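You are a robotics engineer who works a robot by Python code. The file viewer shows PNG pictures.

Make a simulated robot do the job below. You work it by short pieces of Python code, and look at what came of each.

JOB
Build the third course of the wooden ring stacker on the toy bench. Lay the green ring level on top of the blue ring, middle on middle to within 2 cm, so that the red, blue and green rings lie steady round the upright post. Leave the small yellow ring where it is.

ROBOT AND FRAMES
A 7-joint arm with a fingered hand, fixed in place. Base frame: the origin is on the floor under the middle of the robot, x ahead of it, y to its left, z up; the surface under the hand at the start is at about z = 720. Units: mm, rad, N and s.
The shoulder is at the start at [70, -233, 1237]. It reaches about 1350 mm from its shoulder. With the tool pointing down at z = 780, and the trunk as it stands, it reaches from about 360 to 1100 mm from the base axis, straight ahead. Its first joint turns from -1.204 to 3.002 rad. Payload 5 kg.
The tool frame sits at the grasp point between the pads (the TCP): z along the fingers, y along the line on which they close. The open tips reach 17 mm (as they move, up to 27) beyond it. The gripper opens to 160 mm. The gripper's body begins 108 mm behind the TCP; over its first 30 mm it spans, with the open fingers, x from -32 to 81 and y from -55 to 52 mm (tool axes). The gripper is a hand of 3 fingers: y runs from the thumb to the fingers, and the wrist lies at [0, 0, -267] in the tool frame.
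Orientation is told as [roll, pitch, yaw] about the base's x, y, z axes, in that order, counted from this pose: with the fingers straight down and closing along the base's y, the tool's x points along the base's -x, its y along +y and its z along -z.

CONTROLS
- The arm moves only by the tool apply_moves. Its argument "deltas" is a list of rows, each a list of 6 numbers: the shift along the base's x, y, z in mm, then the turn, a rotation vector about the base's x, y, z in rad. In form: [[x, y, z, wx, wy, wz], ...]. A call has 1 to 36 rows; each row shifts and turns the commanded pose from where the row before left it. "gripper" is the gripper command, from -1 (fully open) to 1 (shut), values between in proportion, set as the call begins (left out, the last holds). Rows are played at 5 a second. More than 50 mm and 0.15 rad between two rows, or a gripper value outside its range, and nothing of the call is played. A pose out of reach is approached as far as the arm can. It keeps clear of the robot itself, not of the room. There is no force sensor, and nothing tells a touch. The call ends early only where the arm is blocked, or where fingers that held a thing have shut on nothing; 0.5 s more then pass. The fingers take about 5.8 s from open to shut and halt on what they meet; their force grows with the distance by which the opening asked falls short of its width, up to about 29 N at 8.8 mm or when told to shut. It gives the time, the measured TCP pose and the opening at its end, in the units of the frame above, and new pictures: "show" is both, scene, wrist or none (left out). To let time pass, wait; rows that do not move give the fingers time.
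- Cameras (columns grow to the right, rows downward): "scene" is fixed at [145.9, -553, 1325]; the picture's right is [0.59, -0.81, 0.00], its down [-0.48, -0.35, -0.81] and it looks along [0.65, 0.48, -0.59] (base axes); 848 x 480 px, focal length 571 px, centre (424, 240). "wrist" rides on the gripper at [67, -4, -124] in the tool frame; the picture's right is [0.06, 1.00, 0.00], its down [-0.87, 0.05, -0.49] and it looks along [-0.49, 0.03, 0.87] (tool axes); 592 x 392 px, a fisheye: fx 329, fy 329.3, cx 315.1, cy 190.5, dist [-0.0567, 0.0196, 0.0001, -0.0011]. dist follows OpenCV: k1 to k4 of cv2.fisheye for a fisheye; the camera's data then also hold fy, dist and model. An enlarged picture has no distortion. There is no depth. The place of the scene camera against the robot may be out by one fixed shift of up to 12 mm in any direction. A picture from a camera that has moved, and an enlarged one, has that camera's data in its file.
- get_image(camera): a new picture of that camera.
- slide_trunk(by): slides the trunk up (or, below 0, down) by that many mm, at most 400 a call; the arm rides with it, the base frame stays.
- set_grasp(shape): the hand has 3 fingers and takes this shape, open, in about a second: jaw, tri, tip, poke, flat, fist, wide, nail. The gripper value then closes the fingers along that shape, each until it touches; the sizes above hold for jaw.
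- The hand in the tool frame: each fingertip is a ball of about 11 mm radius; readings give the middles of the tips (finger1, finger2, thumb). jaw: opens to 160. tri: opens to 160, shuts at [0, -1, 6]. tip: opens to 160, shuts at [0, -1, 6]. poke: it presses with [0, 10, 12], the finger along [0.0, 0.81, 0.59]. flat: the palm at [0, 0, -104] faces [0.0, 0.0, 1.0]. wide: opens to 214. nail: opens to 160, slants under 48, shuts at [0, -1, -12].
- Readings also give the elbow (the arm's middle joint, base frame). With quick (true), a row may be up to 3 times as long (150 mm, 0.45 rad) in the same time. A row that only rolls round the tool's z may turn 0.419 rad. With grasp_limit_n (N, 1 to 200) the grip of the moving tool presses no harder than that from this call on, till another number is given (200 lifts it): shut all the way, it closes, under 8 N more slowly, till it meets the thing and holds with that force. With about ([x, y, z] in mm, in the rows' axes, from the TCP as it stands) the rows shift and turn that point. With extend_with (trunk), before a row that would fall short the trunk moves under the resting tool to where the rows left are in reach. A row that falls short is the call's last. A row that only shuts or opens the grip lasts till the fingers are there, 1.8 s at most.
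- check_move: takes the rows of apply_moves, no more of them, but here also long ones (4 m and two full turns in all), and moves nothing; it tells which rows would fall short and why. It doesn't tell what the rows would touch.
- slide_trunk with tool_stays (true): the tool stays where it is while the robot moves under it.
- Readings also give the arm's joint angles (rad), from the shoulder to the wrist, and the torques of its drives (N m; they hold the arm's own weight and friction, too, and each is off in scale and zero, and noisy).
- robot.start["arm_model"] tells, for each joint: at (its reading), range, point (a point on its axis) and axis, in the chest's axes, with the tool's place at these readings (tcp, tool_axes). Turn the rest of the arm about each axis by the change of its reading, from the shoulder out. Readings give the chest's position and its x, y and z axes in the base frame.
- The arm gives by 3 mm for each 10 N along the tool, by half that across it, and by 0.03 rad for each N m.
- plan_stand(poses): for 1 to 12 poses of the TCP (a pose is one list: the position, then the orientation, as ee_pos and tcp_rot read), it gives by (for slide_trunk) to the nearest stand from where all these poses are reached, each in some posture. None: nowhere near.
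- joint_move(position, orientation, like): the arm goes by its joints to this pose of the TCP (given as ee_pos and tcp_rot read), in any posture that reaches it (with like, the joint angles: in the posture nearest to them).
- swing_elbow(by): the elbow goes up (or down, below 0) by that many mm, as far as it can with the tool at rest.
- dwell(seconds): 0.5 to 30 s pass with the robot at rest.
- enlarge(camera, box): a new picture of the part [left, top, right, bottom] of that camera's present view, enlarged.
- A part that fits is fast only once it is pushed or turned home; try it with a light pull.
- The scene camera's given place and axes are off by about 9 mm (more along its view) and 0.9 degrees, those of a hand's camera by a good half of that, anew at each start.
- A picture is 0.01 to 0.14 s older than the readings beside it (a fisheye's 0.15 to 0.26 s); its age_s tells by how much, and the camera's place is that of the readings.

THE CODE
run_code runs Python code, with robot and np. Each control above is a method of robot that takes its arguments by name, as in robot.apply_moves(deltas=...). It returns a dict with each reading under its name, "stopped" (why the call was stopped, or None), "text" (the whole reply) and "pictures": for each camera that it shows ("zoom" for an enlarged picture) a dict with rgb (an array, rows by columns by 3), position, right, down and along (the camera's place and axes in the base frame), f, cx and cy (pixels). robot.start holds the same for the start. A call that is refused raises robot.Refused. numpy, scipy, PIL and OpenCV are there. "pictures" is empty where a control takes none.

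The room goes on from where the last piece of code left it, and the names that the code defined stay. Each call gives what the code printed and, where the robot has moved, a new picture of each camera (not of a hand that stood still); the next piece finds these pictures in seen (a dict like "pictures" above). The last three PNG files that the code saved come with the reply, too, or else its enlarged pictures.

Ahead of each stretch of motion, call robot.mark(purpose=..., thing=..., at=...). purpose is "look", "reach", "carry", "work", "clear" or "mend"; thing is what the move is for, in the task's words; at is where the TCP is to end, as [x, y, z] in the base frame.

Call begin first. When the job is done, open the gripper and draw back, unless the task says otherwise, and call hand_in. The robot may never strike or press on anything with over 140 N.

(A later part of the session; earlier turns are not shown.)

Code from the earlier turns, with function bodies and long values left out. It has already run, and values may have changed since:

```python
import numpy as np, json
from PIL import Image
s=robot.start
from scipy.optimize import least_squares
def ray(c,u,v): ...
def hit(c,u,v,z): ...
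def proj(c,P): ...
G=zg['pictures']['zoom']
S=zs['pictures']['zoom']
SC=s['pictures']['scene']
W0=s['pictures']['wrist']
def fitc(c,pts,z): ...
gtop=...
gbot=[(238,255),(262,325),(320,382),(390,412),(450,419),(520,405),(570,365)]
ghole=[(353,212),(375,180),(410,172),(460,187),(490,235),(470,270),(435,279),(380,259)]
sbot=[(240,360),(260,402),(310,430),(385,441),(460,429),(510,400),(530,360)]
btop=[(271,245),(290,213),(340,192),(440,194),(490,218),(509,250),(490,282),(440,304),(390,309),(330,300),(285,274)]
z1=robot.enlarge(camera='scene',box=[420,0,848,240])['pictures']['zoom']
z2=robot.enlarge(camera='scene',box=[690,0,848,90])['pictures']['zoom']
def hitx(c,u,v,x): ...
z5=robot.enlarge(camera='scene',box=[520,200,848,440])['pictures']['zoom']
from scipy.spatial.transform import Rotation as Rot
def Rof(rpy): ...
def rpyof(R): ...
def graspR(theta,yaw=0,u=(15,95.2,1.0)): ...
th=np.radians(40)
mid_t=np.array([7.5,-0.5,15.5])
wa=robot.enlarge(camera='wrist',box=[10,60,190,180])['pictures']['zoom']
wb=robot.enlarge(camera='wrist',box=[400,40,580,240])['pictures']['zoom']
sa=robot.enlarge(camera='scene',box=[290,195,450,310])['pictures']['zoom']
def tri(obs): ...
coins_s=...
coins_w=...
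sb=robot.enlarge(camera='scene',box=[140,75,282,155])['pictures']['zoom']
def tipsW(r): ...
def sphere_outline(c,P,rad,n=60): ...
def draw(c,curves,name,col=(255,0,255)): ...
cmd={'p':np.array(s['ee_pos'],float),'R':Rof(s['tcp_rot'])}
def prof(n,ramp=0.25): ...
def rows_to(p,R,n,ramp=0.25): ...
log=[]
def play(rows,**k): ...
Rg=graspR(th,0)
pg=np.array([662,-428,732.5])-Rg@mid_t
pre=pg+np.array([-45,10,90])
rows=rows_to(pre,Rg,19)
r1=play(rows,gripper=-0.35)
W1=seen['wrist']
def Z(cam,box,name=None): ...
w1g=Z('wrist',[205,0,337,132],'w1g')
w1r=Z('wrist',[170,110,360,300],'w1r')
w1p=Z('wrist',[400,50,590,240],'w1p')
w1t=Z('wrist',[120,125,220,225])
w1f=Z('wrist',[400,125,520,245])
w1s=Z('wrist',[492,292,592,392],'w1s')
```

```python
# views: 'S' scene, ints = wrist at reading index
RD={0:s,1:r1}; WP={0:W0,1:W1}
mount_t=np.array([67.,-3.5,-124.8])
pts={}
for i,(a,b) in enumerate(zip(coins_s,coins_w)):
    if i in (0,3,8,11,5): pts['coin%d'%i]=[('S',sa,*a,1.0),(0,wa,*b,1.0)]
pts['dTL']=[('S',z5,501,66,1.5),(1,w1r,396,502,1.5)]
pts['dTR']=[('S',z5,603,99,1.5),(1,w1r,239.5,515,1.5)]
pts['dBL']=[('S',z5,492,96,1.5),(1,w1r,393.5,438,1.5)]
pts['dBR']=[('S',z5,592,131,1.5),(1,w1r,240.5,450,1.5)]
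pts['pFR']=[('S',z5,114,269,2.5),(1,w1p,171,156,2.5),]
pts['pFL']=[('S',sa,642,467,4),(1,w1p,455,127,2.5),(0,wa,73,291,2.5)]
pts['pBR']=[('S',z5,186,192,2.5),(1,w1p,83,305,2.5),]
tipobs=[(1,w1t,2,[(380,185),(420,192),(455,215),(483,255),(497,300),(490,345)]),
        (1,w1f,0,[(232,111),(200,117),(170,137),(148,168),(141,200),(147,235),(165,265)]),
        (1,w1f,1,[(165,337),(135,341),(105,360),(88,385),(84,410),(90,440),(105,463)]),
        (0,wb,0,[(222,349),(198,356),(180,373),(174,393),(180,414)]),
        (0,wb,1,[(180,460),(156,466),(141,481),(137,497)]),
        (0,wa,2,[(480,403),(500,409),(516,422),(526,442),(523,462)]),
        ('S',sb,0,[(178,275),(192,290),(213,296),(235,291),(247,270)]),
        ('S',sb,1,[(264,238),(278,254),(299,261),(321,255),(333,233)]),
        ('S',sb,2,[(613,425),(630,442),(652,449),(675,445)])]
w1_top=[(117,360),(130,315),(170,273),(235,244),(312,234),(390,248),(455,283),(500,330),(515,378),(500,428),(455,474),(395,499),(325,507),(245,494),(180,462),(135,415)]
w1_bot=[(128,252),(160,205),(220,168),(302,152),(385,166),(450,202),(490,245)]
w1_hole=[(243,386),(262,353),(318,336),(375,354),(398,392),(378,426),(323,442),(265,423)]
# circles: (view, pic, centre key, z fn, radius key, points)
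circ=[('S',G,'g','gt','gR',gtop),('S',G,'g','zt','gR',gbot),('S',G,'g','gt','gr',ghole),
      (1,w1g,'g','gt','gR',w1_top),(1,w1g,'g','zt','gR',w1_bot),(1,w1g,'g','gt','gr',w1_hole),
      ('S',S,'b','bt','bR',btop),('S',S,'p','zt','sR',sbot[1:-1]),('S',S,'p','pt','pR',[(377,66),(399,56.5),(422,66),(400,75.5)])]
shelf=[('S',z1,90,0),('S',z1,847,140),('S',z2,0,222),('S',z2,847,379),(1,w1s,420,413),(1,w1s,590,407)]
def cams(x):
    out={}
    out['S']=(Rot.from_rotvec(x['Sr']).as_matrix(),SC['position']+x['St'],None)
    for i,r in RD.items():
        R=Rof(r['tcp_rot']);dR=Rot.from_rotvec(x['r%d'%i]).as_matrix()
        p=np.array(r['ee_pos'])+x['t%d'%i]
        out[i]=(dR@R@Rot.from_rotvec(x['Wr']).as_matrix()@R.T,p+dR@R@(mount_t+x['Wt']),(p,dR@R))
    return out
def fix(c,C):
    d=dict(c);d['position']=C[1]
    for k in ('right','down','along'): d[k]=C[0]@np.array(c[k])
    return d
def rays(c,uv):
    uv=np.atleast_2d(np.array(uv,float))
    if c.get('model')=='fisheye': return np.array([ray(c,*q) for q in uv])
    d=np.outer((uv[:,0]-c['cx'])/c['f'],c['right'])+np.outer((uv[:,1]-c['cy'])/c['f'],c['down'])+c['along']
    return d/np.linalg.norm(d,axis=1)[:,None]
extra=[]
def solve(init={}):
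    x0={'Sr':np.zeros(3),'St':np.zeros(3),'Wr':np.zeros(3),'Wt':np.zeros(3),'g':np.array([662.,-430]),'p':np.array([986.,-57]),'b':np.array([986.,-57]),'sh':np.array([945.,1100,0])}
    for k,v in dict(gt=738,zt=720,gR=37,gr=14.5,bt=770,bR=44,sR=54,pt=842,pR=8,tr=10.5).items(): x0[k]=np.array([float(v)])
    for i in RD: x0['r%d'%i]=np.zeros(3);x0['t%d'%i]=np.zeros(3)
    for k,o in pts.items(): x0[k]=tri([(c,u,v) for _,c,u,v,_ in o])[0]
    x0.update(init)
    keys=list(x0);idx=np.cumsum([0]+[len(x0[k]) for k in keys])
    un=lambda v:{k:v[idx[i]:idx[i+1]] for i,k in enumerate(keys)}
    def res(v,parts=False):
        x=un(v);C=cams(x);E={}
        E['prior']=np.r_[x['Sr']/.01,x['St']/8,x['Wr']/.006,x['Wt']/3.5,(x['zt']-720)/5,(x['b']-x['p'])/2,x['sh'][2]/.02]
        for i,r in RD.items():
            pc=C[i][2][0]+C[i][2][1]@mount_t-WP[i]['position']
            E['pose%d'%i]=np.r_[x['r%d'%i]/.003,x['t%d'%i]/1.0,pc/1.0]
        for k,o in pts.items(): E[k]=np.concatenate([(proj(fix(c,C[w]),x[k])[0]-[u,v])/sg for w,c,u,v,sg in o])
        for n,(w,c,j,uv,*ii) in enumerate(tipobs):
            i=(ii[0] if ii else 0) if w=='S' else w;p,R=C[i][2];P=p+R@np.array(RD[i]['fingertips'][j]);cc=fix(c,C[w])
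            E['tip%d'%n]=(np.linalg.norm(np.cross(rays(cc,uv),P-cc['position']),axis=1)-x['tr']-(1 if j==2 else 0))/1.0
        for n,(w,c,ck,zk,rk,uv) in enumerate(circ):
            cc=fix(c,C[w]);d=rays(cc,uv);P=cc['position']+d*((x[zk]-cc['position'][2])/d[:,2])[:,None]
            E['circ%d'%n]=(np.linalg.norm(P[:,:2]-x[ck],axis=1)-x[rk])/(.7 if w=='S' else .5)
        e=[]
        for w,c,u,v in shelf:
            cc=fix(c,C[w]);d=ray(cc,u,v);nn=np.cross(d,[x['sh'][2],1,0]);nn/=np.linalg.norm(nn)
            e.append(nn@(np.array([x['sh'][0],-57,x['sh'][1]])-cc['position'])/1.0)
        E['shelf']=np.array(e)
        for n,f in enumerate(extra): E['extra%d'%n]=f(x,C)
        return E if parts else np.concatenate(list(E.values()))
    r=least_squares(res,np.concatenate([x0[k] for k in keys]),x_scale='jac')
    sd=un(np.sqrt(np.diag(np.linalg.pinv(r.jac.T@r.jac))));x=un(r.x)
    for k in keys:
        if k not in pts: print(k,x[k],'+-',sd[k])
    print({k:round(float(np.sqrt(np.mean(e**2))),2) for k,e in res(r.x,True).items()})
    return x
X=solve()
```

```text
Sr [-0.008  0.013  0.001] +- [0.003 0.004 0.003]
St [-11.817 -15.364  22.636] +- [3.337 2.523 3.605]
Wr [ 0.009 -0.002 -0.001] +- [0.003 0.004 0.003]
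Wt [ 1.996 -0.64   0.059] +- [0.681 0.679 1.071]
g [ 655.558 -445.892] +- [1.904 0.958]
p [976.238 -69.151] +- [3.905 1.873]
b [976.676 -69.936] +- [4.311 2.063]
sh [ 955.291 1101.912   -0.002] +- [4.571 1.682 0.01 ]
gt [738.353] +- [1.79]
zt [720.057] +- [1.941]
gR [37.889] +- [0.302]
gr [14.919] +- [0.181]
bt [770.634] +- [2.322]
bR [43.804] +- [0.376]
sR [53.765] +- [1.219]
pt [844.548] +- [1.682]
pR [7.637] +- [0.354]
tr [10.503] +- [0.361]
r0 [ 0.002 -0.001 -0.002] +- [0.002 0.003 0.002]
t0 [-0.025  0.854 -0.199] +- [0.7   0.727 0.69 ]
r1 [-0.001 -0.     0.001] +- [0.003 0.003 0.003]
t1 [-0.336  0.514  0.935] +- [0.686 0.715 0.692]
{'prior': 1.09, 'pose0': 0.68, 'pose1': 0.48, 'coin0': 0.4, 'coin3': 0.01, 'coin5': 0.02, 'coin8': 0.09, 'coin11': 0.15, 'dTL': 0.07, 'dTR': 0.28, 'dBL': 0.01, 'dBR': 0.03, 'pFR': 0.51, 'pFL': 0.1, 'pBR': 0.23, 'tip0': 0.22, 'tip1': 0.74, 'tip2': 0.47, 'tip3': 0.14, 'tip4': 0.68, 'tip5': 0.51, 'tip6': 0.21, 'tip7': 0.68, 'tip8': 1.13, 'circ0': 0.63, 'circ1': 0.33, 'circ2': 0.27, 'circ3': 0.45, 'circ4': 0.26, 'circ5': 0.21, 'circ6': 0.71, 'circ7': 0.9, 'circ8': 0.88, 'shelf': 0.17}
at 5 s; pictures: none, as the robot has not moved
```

```python
mid_t=np.array([7.7,-0.7,5.7])
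C=cams(X);p,R=C[1][2]
tgt=np.array([*X['g'],735.5])
d=tgt-(p+R@mid_t);print(d)
def bez(P,n,ramp=0.3):
    P=np.array(P,float);t=np.linspace(0,1,400)[:,None]
    from math import comb
    k=len(P)-1
    B=sum(comb(k,i)*(1-t)**(k-i)*t**i*P[i] for i in range(k+1))
    L=np.r_[0,np.cumsum(np.linalg.norm(np.diff(B,axis=0),axis=1))]
    sN=np.r_[0,np.cumsum(prof(n,ramp))]*L[-1]
    Q=np.stack([np.interp(sN,L,B[:,i]) for i in range(3)],1)
    return np.c_[np.diff(Q,axis=0),np.zeros((n,3))]
rows=bez([[0,0,0],[d[0]*.75,d[1],d[2]*.3],[d[0],d[1],d[2]*.6],d],9,0.45)
print(np.cumsum(rows[:,:3],0))
robot.mark(purpose='reach',thing='green ring',at=(p+d).round(1).tolist())
r2=play(rows,gripper=1-2*96/160)
```

```text
[ 46.591 -29.695 -95.302]
[[  2.38   -2.007  -1.977]
 [  9.093  -7.49   -7.928]
 [ 18.836 -14.907 -17.87 ]
 [ 29.378 -22.005 -31.556]
 [ 38.08  -26.813 -47.858]
 [ 43.644 -29.058 -65.534]
 [ 45.994 -29.633 -81.116]
 [ 46.554 -29.694 -91.615]
 [ 46.591 -29.695 -95.302]]
clock: 7.7
ee_pos: [658.2, -445.4, 745.8]
tcp_rot: [0.146, -0.691, -0.206]
width: 95.9
shape: jaw
fingertips: [[15.5, 58.9, 6.9], [-14.9, 58.3, 7.0], [-0.3, -59.9, 5.3]]
joint angles: [1.583, 1.395, -2.159, 2.225, -0.398, -0.723, 0.529]
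joint torques: [21.71, -1.19, 14.07, 6.42, 1.77, -0.51, 0.22]
elbow: [199.2, -782.5, 1215.8]
joints allow a turn about the tool's z of: [2.443, -3.491]
trunk travel left (down, up): [-627.0, 313.0]
chest position: [3.5, -7.2, 1236.5]
chest axes: [[1.0, 0.0001, -0.0025], [-0.0001, 1.0, 0.0057], [0.0025, -0.0057, 1.0]]
cmd [ 659.368 -448.529  743.878] [ 0.14  -0.686 -0.203]
tipsW [[ 657.546 -384.706  737.264]
 [ 680.475 -390.089  756.495]
 [ 655.17  -504.522  735.235]]
at 8 s; pictures: scene, wrist
```

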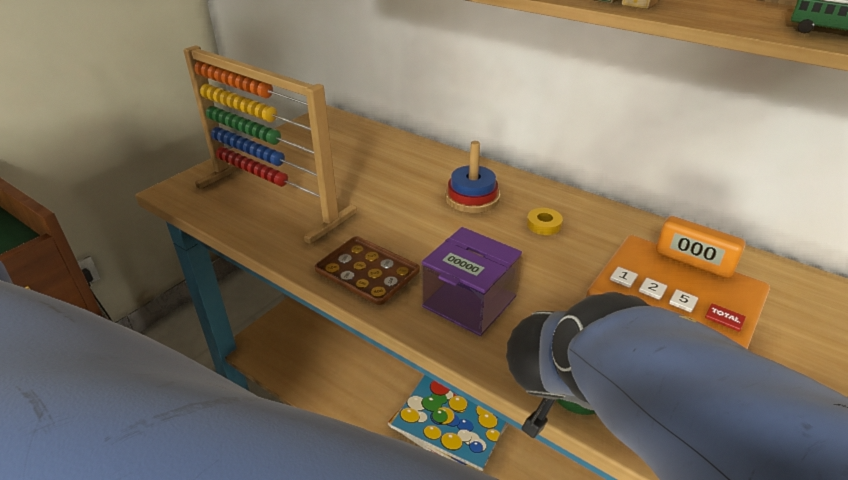

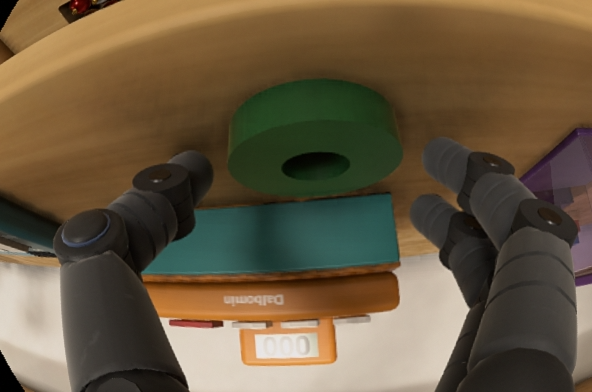

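```python
W2=seen['wrist'];RD[2]=r2;WP[2]=W2
w2g=Z('wrist',[215,40,415,240],'w2g')
w2r=Z('wrist',[215,180,415,380],'w2r')
w2f=Z('wrist',[390,125,510,245],'w2f')
print(W2['position'],Rof(r2['tcp_rot']).T@(W2['position']-r2['ee_pos']))
```

```text
[ 528.1 -440.9  797.4] [  65.961   -4.293 -123.449]
at 8 s; pictures: w2g.png, w2r.png, w2f.png
```

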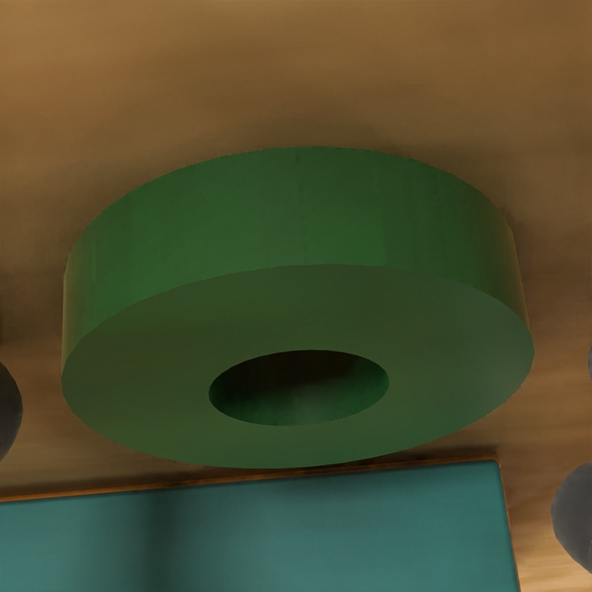

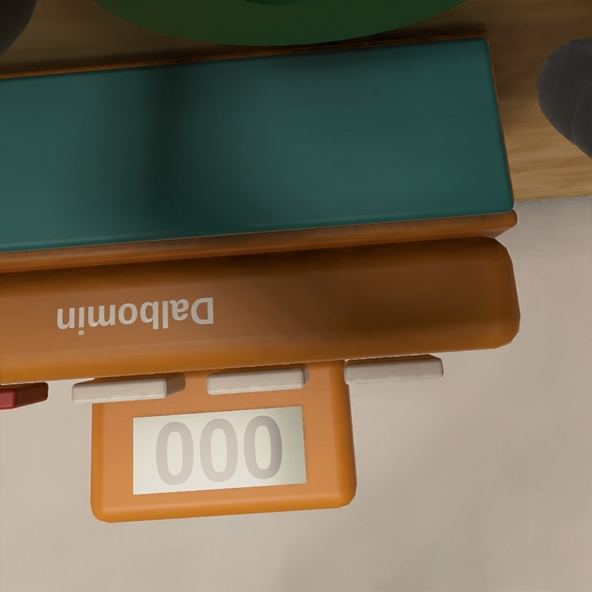

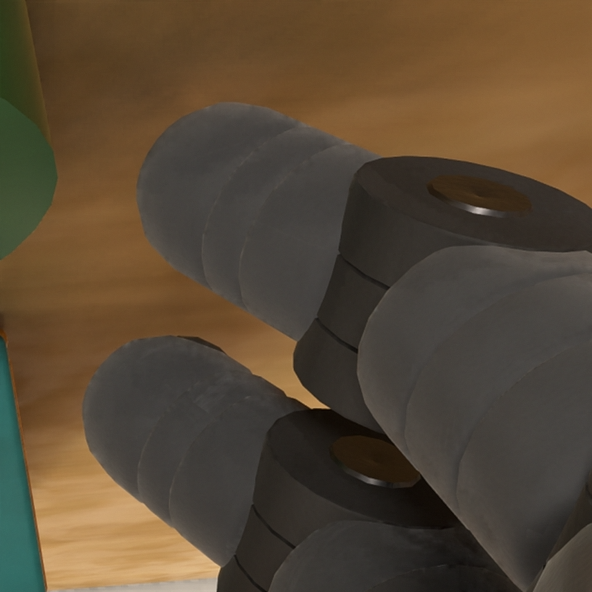

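```python
w2_top=[(61,379),(80,341),(130,307),(220,277),(340,264),(430,273),(500,302),(534,350),(510,393),(440,436),(360,460),(275,468),(180,457),(100,426)]
w2_bot=[(72,255),(110,208),(190,166),(307,146),(410,161),(480,196)]
w2_hole=[(209,394),(240,363),(310,349),(368,360),(389,381),(360,411),(290,426),(230,414)]
circ+=[(2,w2g,'g','gt','gR',w2_top),(2,w2g,'g','zt','gR',w2_bot),(2,w2g,'g','gt','gr',w2_hole)]
pts['dTL'].append((2,w2r,307,483,1.5));pts['dTR'].append((2,w2r,133,495,1.5));pts['dBL'].append((2,w2r,302,406,1.5));pts['dBR'].append((2,w2r,133,417.5,1.5))
tipobs+=[(2,w2f,0,[(230,102),(198,108),(168,127),(145,158),(137,193),(144,228),(163,258)]),(2,w2f,1,[(165,336),(133,340),(103,360),(86,385),(82,410),(88,441),(104,466)]),(2,w2g,2,[(1,362),(16,384),(22,412),(16,440)])]
X=solve();C=cams(X);p,R=C[2][2]
T=p+np.array(r2['fingertips'])@R.T;print(T, p+R@mid_t)
def circle(c,r,z,n=80):
    t=np.linspace(0,2*np.pi,n);return np.c_[c[0]+r*np.cos(t),c[1]+r*np.sin(t),np.full(n,z)]
cc=fix(w2g,C[2])
draw(w2g,[proj(cc,circle(X['g'],X['gR'][0],X['gt'][0])),proj(cc,circle(X['g'],X['gR'][0],X['zt'][0])),proj(cc,circle(X['g'],X['gr'][0],X['gt'][0])),proj(cc,np.linspace(T[0],T[2],60))],'o.png')
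```

```text
Sr [-0.008  0.013  0.001] +- [0.003 0.004 0.002]
St [-12.218 -14.842  23.207] +- [3.068 2.382 3.39 ]
Wr [ 0.009 -0.001 -0.001] +- [0.003 0.003 0.002]
Wt [ 1.844 -0.487 -0.188] +- [0.553 0.561 0.963]
g [ 656.69  -445.588] +- [1.371 0.613]
p [978.168 -68.035] +- [3.107 1.607]
b [978.614 -68.835] +- [3.595 1.836]
sh [ 956.723 1101.599   -0.003] +- [3.618 1.497 0.01 ]
gt [736.958] +- [1.054]
zt [718.607] +- [1.161]
gR [38.04] +- [0.221]
gr [14.993] +- [0.138]
bt [769.292] +- [1.84]
bR [43.904] +- [0.343]
sR [53.931] +- [1.198]
pt [843.413] +- [1.221]
pR [7.654] +- [0.353]
tr [10.557] +- [0.307]
r0 [ 0.002 -0.001 -0.002] +- [0.002 0.003 0.002]
t0 [-0.038  0.897 -0.151] +- [0.696 0.725 0.685]
r1 [ 0.    -0.     0.001] +- [0.002 0.002 0.002]
t1 [-0.002  0.882  0.511] +- [0.545 0.535 0.555]
r2 [-0.002  0.     0.001] +- [0.002 0.002 0.002]
t2 [ 0.461 -0.841  0.145] +- [0.566 0.562 0.612]
{'prior': 1.1, 'pose0': 0.67, 'pose1': 0.59, 'pose2': 0.56, 'coin0': 0.42, 'coin3': 0.01, 'coin5': 0.03, 'coin8': 0.06, 'coin11': 0.15, 'dTL': 0.14, 'dTR': 0.31, 'dBL': 0.09, 'dBR': 0.16, 'pFR': 0.58, 'pFL': 0.12, 'pBR': 0.31, 'tip0': 0.29, 'tip1': 0.61, 'tip2': 0.58, 'tip3': 0.2, 'tip4': 0.78, 'tip5': 0.47, 'tip6': 0.23, 'tip7': 0.68, 'tip8': 1.09, 'tip9': 0.5, 'tip10': 0.27, 'tip11': 0.29, 'circ0': 0.62, 'circ1': 0.32, 'circ2': 0.3, 'circ3': 0.45, 'circ4': 0.28, 'circ5': 0.2, 'circ6': 0.72, 'circ7': 0.89, 'circ8': 0.88, 'circ9': 1.09, 'circ10': 0.39, 'circ11': 0.53, 'shelf': 0.17}
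[[ 657.973 -385.56   737.317]
 [ 680.91  -390.902  756.55 ]
 [ 655.658 -505.38   735.47 ]] [ 656.459 -445.657  736.613]
at 8 s; pictures: o.png
```

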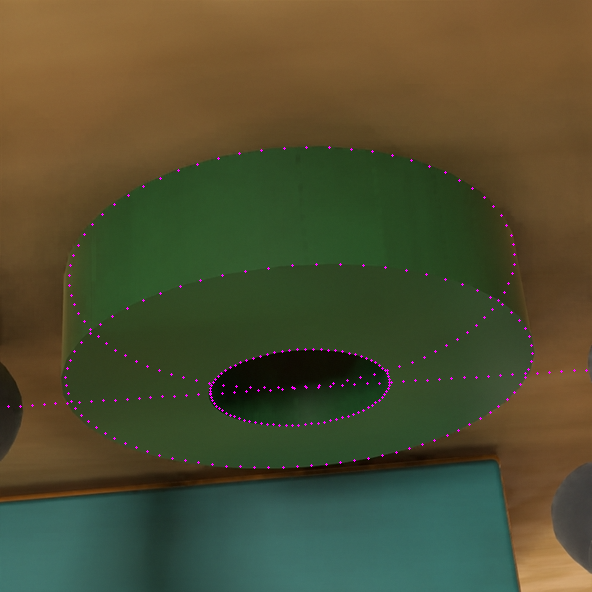

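```python
robot.mark(purpose='reach',thing='green ring',at=(p+[-0.4,0,-4.6]).round(1).tolist())
r3=play([[-0.3,0,-3.2,0,0,0],[-0.1,0,-1.4,0,0,0],[0]*6],gripper=1-2*68/160)
```

```text
clock: 8.7
ee_pos: [658.7, -448.1, 743.4]
tcp_rot: [0.129, -0.695, -0.196]
width: 73.0
shape: jaw
fingertips: [[15.2, 46.0, 6.5], [-15.3, 45.4, 6.6], [0.0, -50.7, 4.3]]
joint angles: [1.578, 1.393, -2.159, 2.225, -0.394, -0.735, 0.52]
joint torques: [18.57, -0.58, 10.43, 7.17, 1.29, 1.08, 0.32]
elbow: [202.4, -779.8, 1218.3]
joints allow a turn about the tool's z of: [2.443, -3.491]
trunk travel left (down, up): [-627.0, 313.0]
chest position: [2.9, -7.0, 1236.5]
chest axes: [[1.0, 0.0, -0.002], [0.0, 1.0, 0.0055], [0.002, -0.0055, 1.0]]
cmd [ 658.968 -448.529  739.278] [ 0.14  -0.686 -0.203]
tipsW [[ 656.628 -400.328  733.26 ]
 [ 679.602 -405.483  752.657]
 [ 655.791 -498.219  735.115]]
at 9 s; pictures: scene, wrist
```

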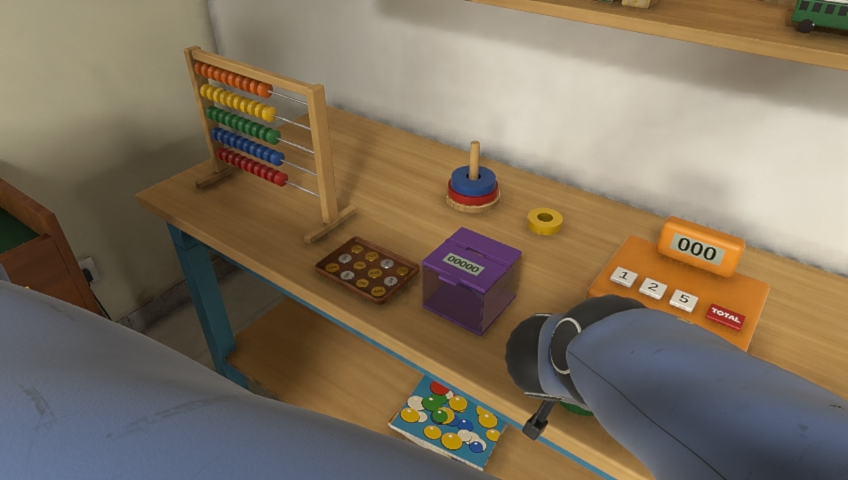

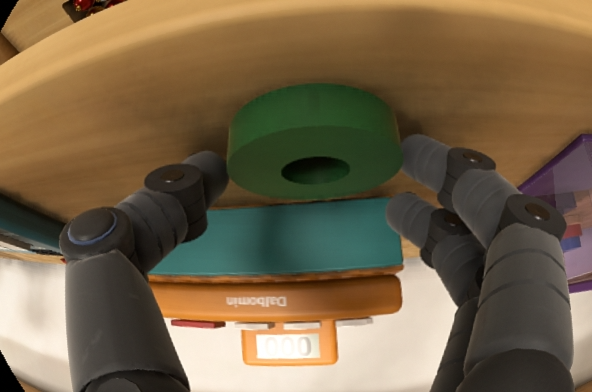

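```python
W3=seen['wrist']
w3g=Z('wrist',[185,30,445,290],'w3g')
w3t=Z('wrist',[160,115,260,215],'w3t')
w3f=Z('wrist',[365,115,485,235],'w3f')
print(W3['position'],Rof(r3['tcp_rot']).T@(W3['position']-r3['ee_pos']))
```

```text
[ 527.5 -441.7  794.8] [  66.881   -3.331 -124.146]
at 9 s; pictures: w3g.png, w3t.png, w3f.png
```

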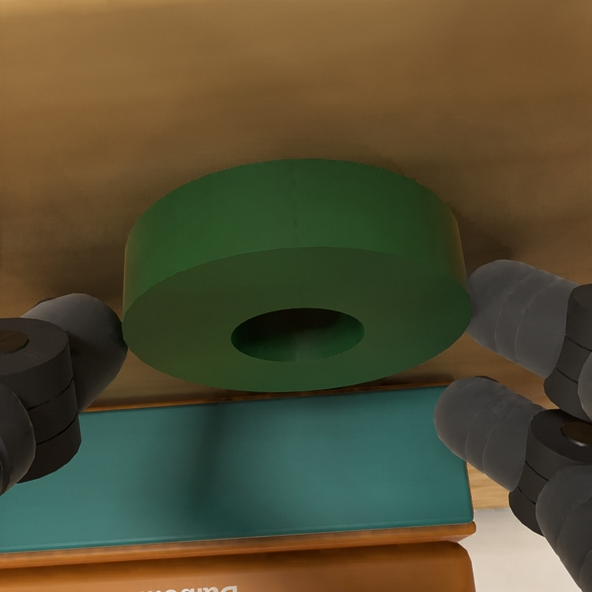

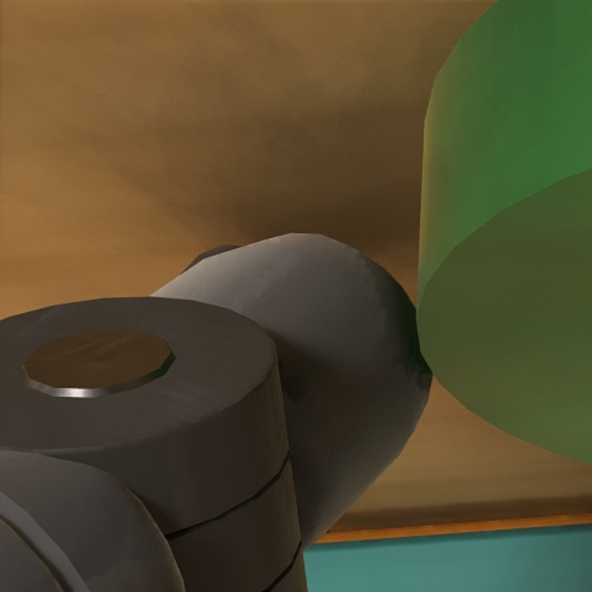

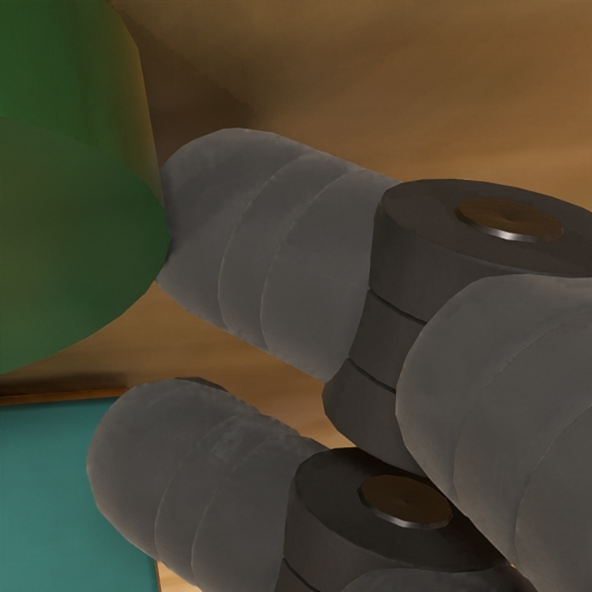

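```python
place=np.array([*X['p'],785.])-Rg@mid_t
robot.mark(purpose='carry',thing='green ring',at=place.round(1).tolist())
r4=play([[0,0,dz,0,0,0] for dz in (2,4,7,9,8,5)])
```

```text
clock: 10.4
ee_pos: [658.9, -447.1, 774.7]
tcp_rot: [0.146, -0.69, -0.202]
width: 67.3
shape: jaw
fingertips: [[15.4, 43.1, 7.1], [-15.0, 40.3, 5.6], [-0.1, -48.5, 5.1]]
joint angles: [1.618, 1.421, -2.11, 2.258, -0.506, -0.709, 0.585]
joint torques: [22.28, -1.29, 14.3, 5.84, 2.01, -0.59, 0.16]
elbow: [187.0, -786.4, 1225.0]
joints allow a turn about the tool's z of: [2.443, -3.491]
trunk travel left (down, up): [-627.0, 313.0]
chest position: [3.6, -7.3, 1236.5]
chest axes: [[1.0, 0.0, -0.0026], [0.0, 1.0, 0.0057], [0.0026, -0.0057, 1.0]]
cmd [ 658.968 -448.529  774.278] [ 0.14  -0.686 -0.203]
tipsW [[ 656.497 -402.027  764.316]
 [ 678.195 -409.521  784.497]
 [ 657.044 -494.942  765.43 ]]
at 10 s; pictures: scene, wrist
```

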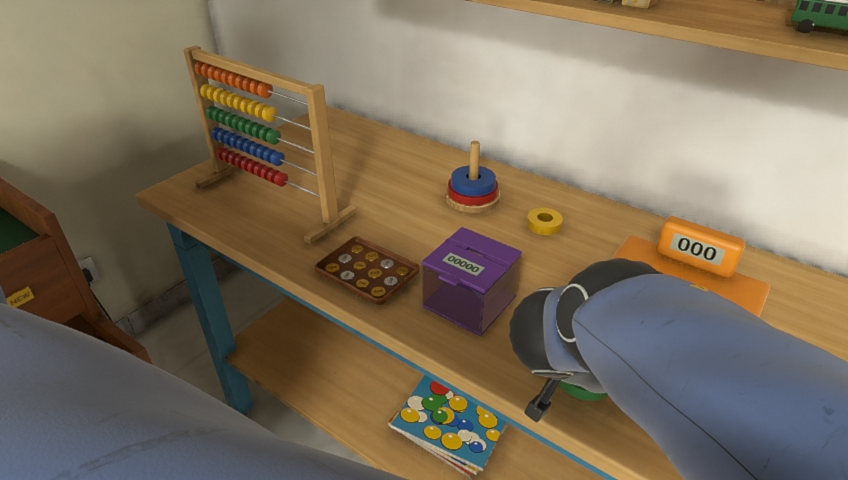

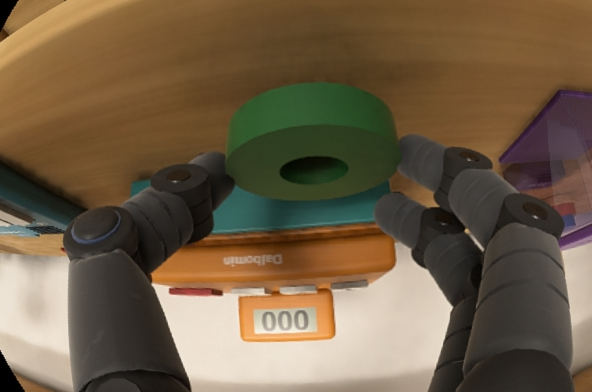

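```python
W4=seen['wrist'];RD[4]=r4;WP[4]=W4
w4g=Z('wrist',[215,40,415,240],'w4g')
w4r=Z('wrist',[215,180,415,380],'w4r')
print(W4['position'],Rof(r4['tcp_rot']).T@(W4['position']-r4['ee_pos']))
```

```text
[ 527.1 -441.   827.7] [  66.791   -2.232 -125.505]
at 10 s; pictures: w4g.png, w4r.png
```

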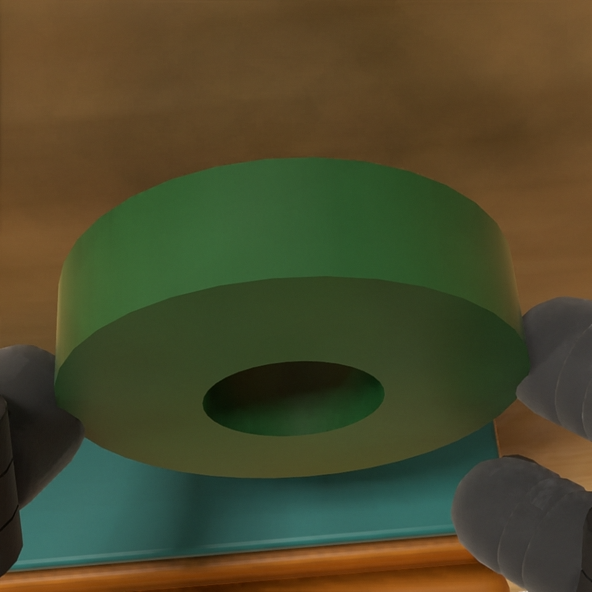

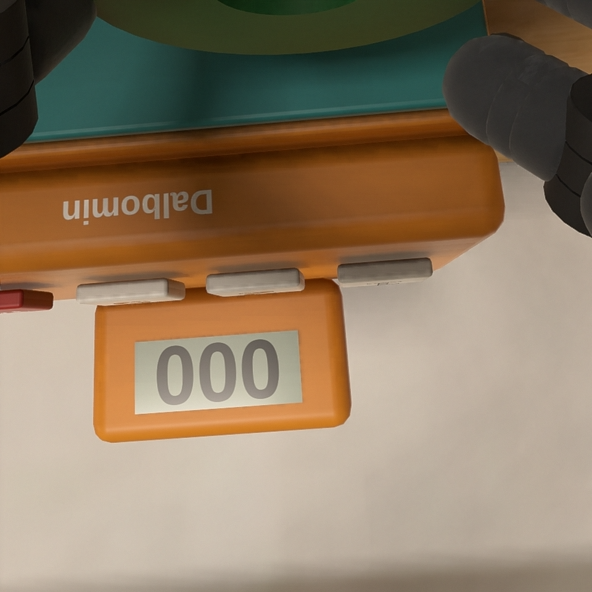

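```python
pts['dTL'].append((4,w4r,303,402.5,1.5));pts['dTR'].append((4,w4r,135,415,1.5));pts['dBL'].append((4,w4r,299,330,1.5));pts['dBR'].append((4,w4r,135,341.5,1.5))
X=solve();C=cams(X)
w4_top=[(54,391),(75,351),(125,318),(215,289),(335,276),(425,285),(496,314),(530,362),(505,405),(435,447),(355,470),(268,478),(175,467),(95,438)]
w4_bot=[(65,265),(105,218),(185,176),(302,157),(405,171),(476,206)]
w4_hole=[(203,405),(234,374),(305,361),(363,371),(384,392),(355,422),(284,436),(224,425)]
def ringfit(cc,top,bot,hole,guess,R=38.,r=15.,h=18.):
    def res(q):
        n=np.array([q[3],q[4],1.]);n/=np.linalg.norm(n);e=[]
        for uv,off,rad in ((top,0,R),(bot,-h,R),(hole,0,r)):
            if not len(uv): continue
            c=q[:3]+off*n;d=rays(cc,uv);P=cc['position']+d*(((c-cc['position'])@n)/(d@n))[:,None]
            e+=list(np.linalg.norm(P-c,axis=1)-rad)
        return e
    o=least_squares(res,[*guess,0,0]);return o.x,float(np.sqrt(np.mean(o.fun**2)))
print('v1',ringfit(fix(w1g,C[1]),w1_top,w1_bot,w1_hole,[656,-446,738]))
print('v2',ringfit(fix(w2g,C[2]),w2_top,w2_bot,w2_hole,[656,-446,738]))
q4,e=ringfit(fix(w4g,C[4]),w4_top,w4_bot,w4_hole,[656,-446,770]);print('v4',q4,e)
p,R=C[4][2];print(p+np.array(r4['fingertips'])@R.T)
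ring_t=R.T@(q4[:3]-p);print(ring_t)
```

```text
Sr [-0.008  0.013  0.001] +- [0.003 0.004 0.002]
St [-12.258 -14.956  23.329] +- [3.04  2.376 3.379]
Wr [ 0.009 -0.001 -0.001] +- [0.003 0.003 0.002]
Wt [ 1.814 -0.515 -0.243] +- [0.55  0.557 0.959]
g [ 656.605 -445.731] +- [1.361 0.559]
p [978.038 -68.225] +- [3.066 1.588]
b [978.483 -69.026] +- [3.559 1.819]
sh [ 956.736 1101.691   -0.003] +- [3.587 1.492 0.01 ]
gt [737.126] +- [0.996]
zt [718.78] +- [1.103]
gR [38.036] +- [0.218]
gr [14.992] +- [0.138]
bt [769.458] +- [1.811]
bR [43.899] +- [0.341]
sR [53.926] +- [1.197]
pt [843.572] +- [1.188]
pR [7.653] +- [0.353]
tr [10.545] +- [0.306]
r0 [ 0.002 -0.001 -0.002] +- [0.002 0.003 0.002]
t0 [-0.015  0.887 -0.137] +- [0.695 0.725 0.684]
r1 [-0. -0.  0.] +- [0.002 0.002 0.002]
t1 [-0.03   0.761  0.61 ] +- [0.54  0.497 0.525]
r2 [-0.001 -0.     0.   ] +- [0.002 0.002 0.002]
t2 [ 0.436 -0.983  0.272] +- [0.561 0.508 0.552]
r4 [-0.     0.001  0.   ] +- [0.003 0.002 0.002]
t4 [-0.063  0.833  0.129] +- [0.697 0.576 0.564]
{'prior': 1.11, 'pose0': 0.67, 'pose1': 0.56, 'pose2': 0.6, 'pose4': 0.4, 'coin0': 0.42, 'coin3': 0.02, 'coin5': 0.03, 'coin8': 0.05, 'coin11': 0.15, 'dTL': 0.15, 'dTR': 0.28, 'dBL': 0.1, 'dBR': 0.14, 'pFR': 0.57, 'pFL': 0.11, 'pBR': 0.3, 'tip0': 0.29, 'tip1': 0.62, 'tip2': 0.58, 'tip3': 0.2, 'tip4': 0.78, 'tip5': 0.48, 'tip6': 0.23, 'tip7': 0.68, 'tip8': 1.08, 'tip9': 0.5, 'tip10': 0.27, 'tip11': 0.29, 'circ0': 0.62, 'circ1': 0.32, 'circ2': 0.3, 'circ3': 0.45, 'circ4': 0.28, 'circ5': 0.2, 'circ6': 0.72, 'circ7': 0.89, 'circ8': 0.88, 'circ9': 1.09, 'circ10': 0.39, 'circ11': 0.53, 'shelf': 0.17}
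v1 (array([ 655.914, -445.663,  737.704,    0.001,   -0.008]), 0.17090363643747764)
v2 (array([ 656.383, -445.731,  737.19 ,   -0.001,   -0.003]), 0.4234867068599569)
v4 [ 656.338 -447.209  768.548   -0.005   -0.002] 0.4127618300398387
[[ 656.399 -401.199  764.43 ]
 [ 678.128 -408.675  784.584]
 [ 656.99  -494.114  765.582]]
[ 5.738 -1.9    3.171]
at 10 s; pictures: none, as the robot has not moved
```

```python
d=np.array([977,-68.2,900])-q4[:3]
rows=bez([[0,0,0],[-5,0,130],[60,150,d[2]+5],d],19,0.3)
print(q4[:3]+np.cumsum(rows[:,:3],0),np.linalg.norm(rows[:,:3],axis=1).max())
ck=robot.check_move(deltas=rows.tolist());print(ck['text'])
if ck['text'].startswith('every row'):
    robot.mark(purpose='carry',thing='green ring',at=place.round(1).tolist())
    r5=play(rows)
```

```text
[[ 656.173 -447.125  773.763]
 [ 656.17  -445.85   788.963]
 [ 658.071 -440.111  812.287]
 [ 664.982 -425.32   838.705]
 [ 678.728 -400.828  860.864]
 [ 697.435 -371.534  875.893]
 [ 718.584 -341.478  885.439]
 [ 741.259 -311.637  891.612]
 [ 765.039 -282.285  895.631]
 [ 789.694 -253.497  898.211]
 [ 815.081 -225.277  899.798]
 [ 841.103 -197.609  900.685]
 [ 867.687 -170.469  901.071]
 [ 894.738 -143.874  901.1  ]
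 [ 920.788 -119.122  900.894]
 [ 943.733  -97.951  900.584]
 [ 961.67   -81.778  900.284]
 [ 973.083  -71.648  900.075]
 [ 977.     -68.2    900.   ]] 37.99269194653069
every row is in reach
fingertips at the last pose, as now bent (base frame): [[977.0, -22.0, 897.0], [998.0, -31.0, 916.0], [977.0, -115.0, 898.0]]
clock: 14.4
ee_pos: [979.4, -69.5, 907.1]
tcp_rot: [0.145, -0.689, -0.202]
width: 67.3
shape: jaw
fingertips: [[15.4, 43.1, 7.1], [-15.0, 40.3, 5.6], [-0.1, -48.5, 5.1]]
joint angles: [1.731, 0.464, -1.885, 1.663, -1.023, -0.525, 1.279]
joint torques: [54.48, -0.67, 17.88, -2.14, 1.15, -1.39, 0.17]
elbow: [581.0, -451.9, 1306.0]
joints allow a turn about the tool's z of: [1.92, -4.538]
trunk travel left (down, up): [-627.0, 313.0]
chest position: [5.9, -4.7, 1235.1]
chest axes: [[1.0, 0.0, -0.0055], [0.0001, 1.0, 0.003], [0.0055, -0.003, 1.0]]
cmd [979.63  -69.521 905.729] [ 0.14  -0.686 -0.203]
tipsW [[ 977.014  -24.431  896.693]
 [ 998.73   -31.928  916.854]
 [ 977.503 -117.346  897.859]]
at 14 s; pictures: scene, wrist
```

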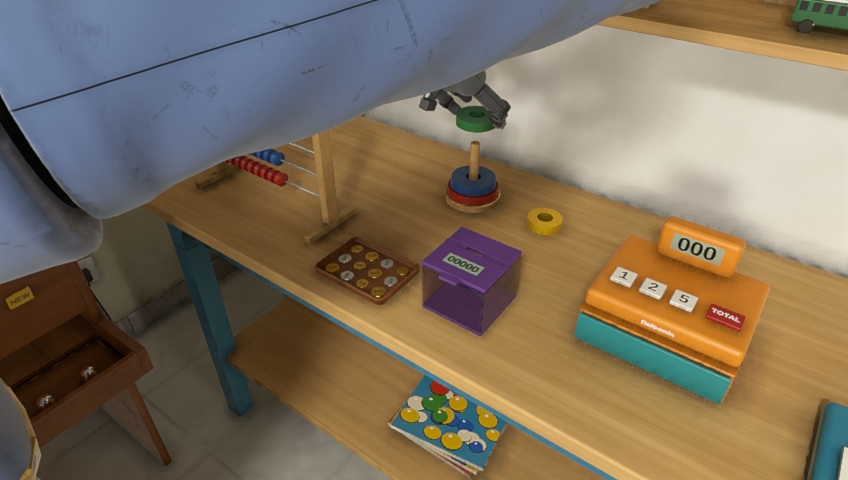

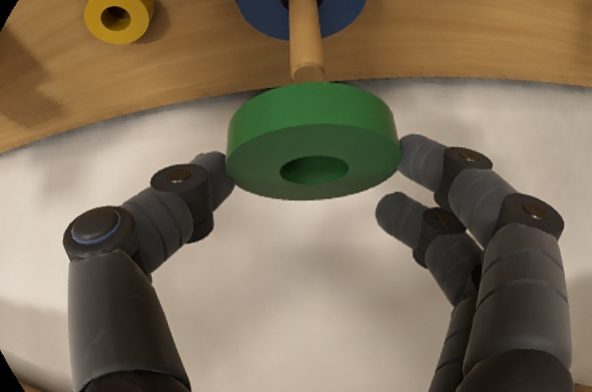

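```python
W5=seen['wrist'];RD[5]=r5;WP[5]=W5
w5g=Z('wrist',[215,40,415,240])
w5y=Z('wrist',[70,0,170,100],'w5y')
w5p=Z('wrist',[230,0,380,150],'w5p')
s5=Z('scene',[400,95,560,185],'s5')
s5y=Z('scene',[475,180,617,260])
```

```text
at 14 s; pictures: w5y.png, w5p.png, s5.png
```

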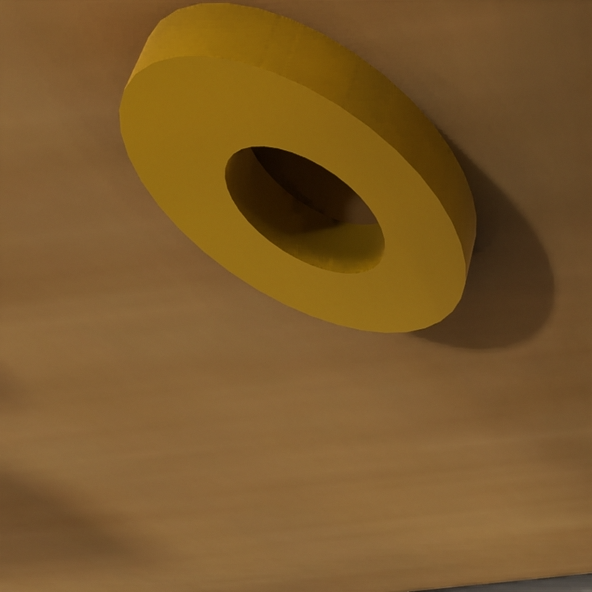

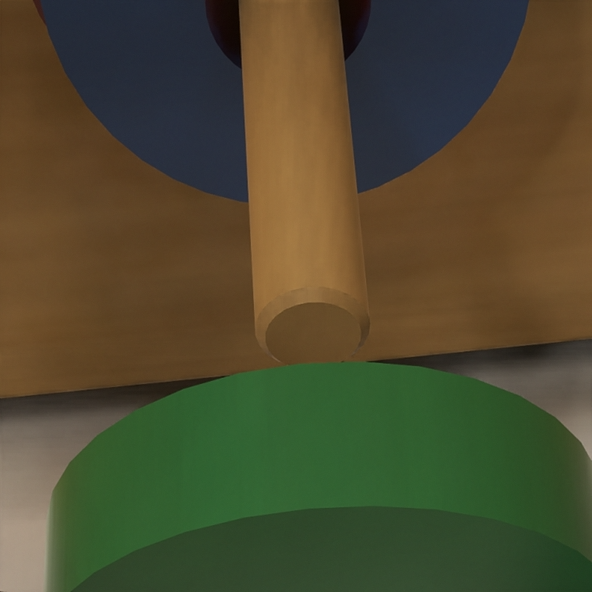

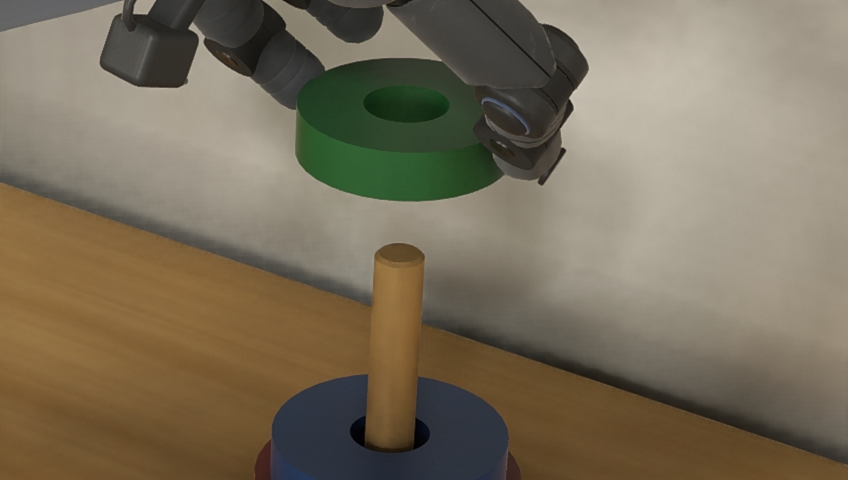

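```python
draw(w5g,[np.array(w4_top+w4_bot+w4_hole,float)],'w5g.png');Image.fromarray(s5y['rgb']).save('s5y.png')
```

```text
at 14 s; pictures: w5g.png, s5y.png
```

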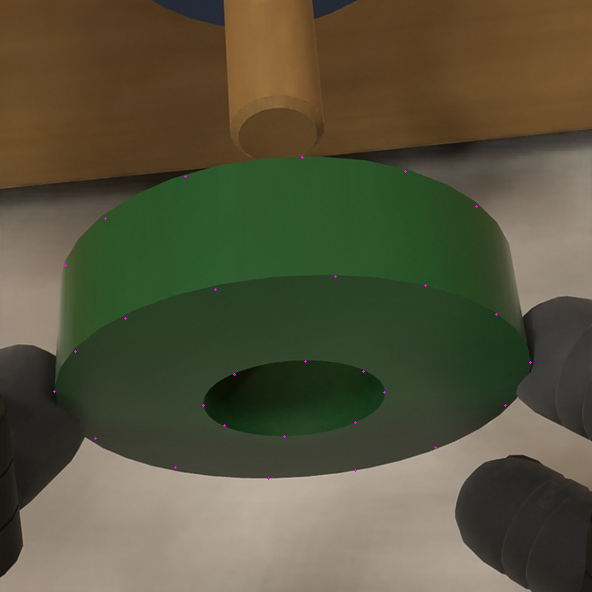

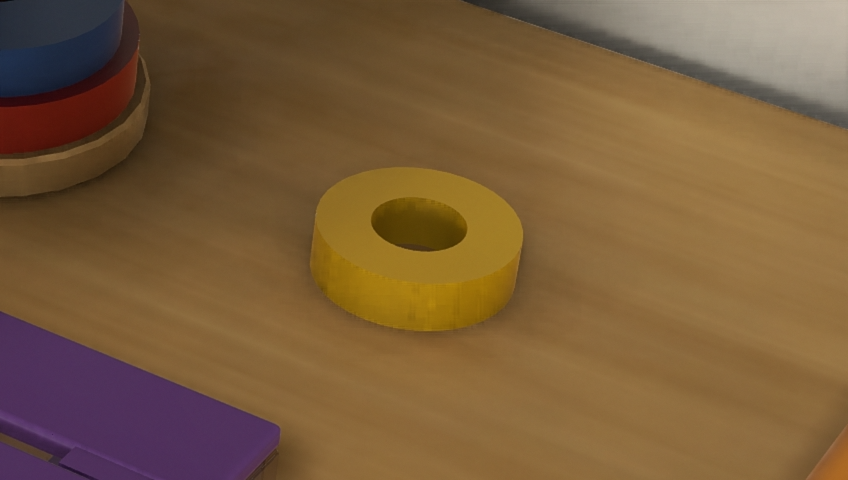

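```python
circ+=[('S',s5y,'y','gt','yR',[(315,216),(335,185),(405,167),(480,185),(523,236),(500,268),(432,283),(355,264)]),
       ('S',s5y,'y','gt','gr',[(371,221),(413,197),(467,228),(425,251)]),
       (5,w5y,'y','gt','yR',[(120,115),(140,71),(200,55),(300,84),(400,155),(466,270),(445,318),(390,333),(300,310),(200,247),(140,172)]),
       (5,w5y,'y','gt','gr',[(225,174),(262,146),(330,172),(385,245),(348,273),(280,247)]),
       (5,w5p,'b','bt','bR',[(46,25),(72,86),(120,147),(180,186),(240,202),(365,192),(430,160),(490,98),(525,20)]),
       (5,w5p,'p','pt','pR',[(265,336),(280,312),(314,302),(347,312),(360,333),(350,355),(276,357)]),
       ('S',s5,'h','ht','gR',[(297,100),(330,69),(400,58),(440,61),(325,133),(390,152),(460,149)]),
       ('S',s5,'h','ht','gr',[(363,103),(405,85.5),(449,104),(407,122)]),
       (5,w5g,'h','ht','gR',[(u+.5,v-.5) for u,v in w4_top]),(5,w5g,'h','ht','gr',[(u+.5,v-.5) for u,v in w4_hole])]
init={'y':np.array([1020.,-200]),'yR':np.array([32.]),'h':np.array([977.,-68]),'ht':np.array([900.])}
X=solve(init);C=cams(X)
```

```text
Sr [-0.009  0.012 -0.001] +- [0.002 0.002 0.002]
St [-13.705 -13.175  23.591] +- [1.749 2.001 2.35 ]
Wr [ 0.01   0.002 -0.001] +- [0.002 0.002 0.002]
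Wt [ 1.69  -0.316 -1.258] +- [0.472 0.496 0.844]
g [ 656.198 -445.906] +- [1.005 0.543]
p [979.159 -69.044] +- [1.236 0.642]
b [979.145 -69.693] +- [1.302 0.661]
sh [ 957.474 1101.639   -0.005] +- [3.112 1.216 0.009]
gt [737.266] +- [0.78]
zt [718.841] +- [0.85]
gR [38.115] +- [0.135]
gr [15.003] +- [0.091]
bt [769.355] +- [0.865]
bR [44.183] +- [0.181]
sR [54.472] +- [0.653]
pt [843.616] +- [0.801]
pR [7.491] +- [0.172]
tr [10.335] +- [0.276]
r0 [ 0.001 -0.001 -0.002] +- [0.002 0.003 0.002]
t0 [ 0.38   0.403 -0.487] +- [0.649 0.698 0.627]
r1 [-0.    -0.001  0.   ] +- [0.002 0.002 0.002]
t1 [0.04  0.682 0.804] +- [0.533 0.479 0.492]
r2 [-0.002 -0.001 -0.   ] +- [0.002 0.002 0.002]
t2 [ 0.276 -1.19   0.179] +- [0.543 0.485 0.468]
r4 [-0.     0.001 -0.   ] +- [0.003 0.002 0.002]
t4 [-0.074  0.701  0.216] +- [0.696 0.569 0.552]
r5 [0.001 0.003 0.001] +- [0.002 0.002 0.002]
t5 [0.16  1.164 0.371] +- [0.647 0.591 0.488]
y [ 977.615 -231.   ] +- [1.303 0.641]
yR [32.117] +- [0.149]
h [977.55 -69.1 ] +- [1.137 0.62 ]
ht [901.007] +- [0.731]
{'prior': 1.13, 'pose0': 0.79, 'pose1': 0.58, 'pose2': 0.67, 'pose4': 0.36, 'pose5': 0.63, 'coin0': 0.51, 'coin3': 0.05, 'coin5': 0.07, 'coin8': 0.03, 'coin11': 0.17, 'dTL': 0.15, 'dTR': 0.28, 'dBL': 0.13, 'dBR': 0.15, 'pFR': 0.65, 'pFL': 0.2, 'pBR': 0.39, 'tip0': 0.32, 'tip1': 0.57, 'tip2': 0.57, 'tip3': 0.3, 'tip4': 0.87, 'tip5': 0.44, 'tip6': 0.19, 'tip7': 0.62, 'tip8': 1.17, 'tip9': 0.46, 'tip10': 0.19, 'tip11': 0.29, 'circ0': 0.59, 'circ1': 0.31, 'circ2': 0.33, 'circ3': 0.45, 'circ4': 0.28, 'circ5': 0.21, 'circ6': 0.87, 'circ7': 1.22, 'circ8': 0.93, 'circ9': 1.08, 'circ10': 0.37, 'circ11': 0.54, 'circ12': 0.37, 'circ13': 0.2, 'circ14': 0.37, 'circ15': 0.27, 'circ16': 0.78, 'circ17': 0.62, 'circ18': 0.85, 'circ19': 0.54, 'circ20': 1.09,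 'circ21': 0.38, 'shelf': 0.15}
at 14 s; pictures: none, as the robot has not moved
```

```python
d=np.array([1.6,-0.2,-113.0])
w=np.array([3,7,10,11,11,12,13,13,12,9,6,3.5,2,0.5]);w/=w.sum()
rows=np.zeros((len(w),6));rows[:,2]=w*d[2];rows[:3,:2]=np.outer([.3,.4,.3],d[:2])
ck=robot.check_move(deltas=rows.tolist());print(ck['text'])
robot.mark(purpose='carry',thing='green ring',at=(np.array(r5['ee_pos'])+d).round(1).tolist())
r6=play(rows)
s6=Z('scene',[400,125,560,215],'s6')
w6g=Z('wrist',[215,40,415,240]);draw(w6g,[np.array(w4_top+w4_bot+w4_hole,float)],'w6g.png')
```

```text
every row is in reach
fingertips at the last pose, as now bent (base frame): [[978.0, -22.0, 784.0], [1000.0, -31.0, 803.0], [978.0, -116.0, 785.0]]
clock: 17.6
ee_pos: [981.3, -68.9, 795.5]
tcp_rot: [0.145, -0.69, -0.204]
width: 67.3
shape: jaw
fingertips: [[15.4, 43.1, 7.1], [-15.0, 40.3, 5.6], [-0.1, -48.5, 5.1]]
joint angles: [1.609, 0.445, -1.95, 1.606, -0.871, -0.611, 1.204]
joint torques: [55.52, 0.09, 17.5, -0.06, 1.19, -1.32, 0.29]
elbow: [593.0, -442.5, 1241.2]
joints allow a turn about the tool's z of: [5.236, -4.538]
trunk travel left (down, up): [-627.0, 313.0]
chest position: [5.9, -4.7, 1235.4]
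chest axes: [[1.0, 0.0, -0.0054], [0.0, 1.0, 0.003], [0.0054, -0.003, 1.0]]
cmd [981.23  -69.721 792.729] [ 0.14  -0.686 -0.203]
tipsW [[ 979.014  -23.829  785.082]
 [1000.696  -31.365  805.265]
 [ 979.316 -116.744  786.267]]
at 18 s; pictures: scene, wrist, s6.png, w6g.png
```

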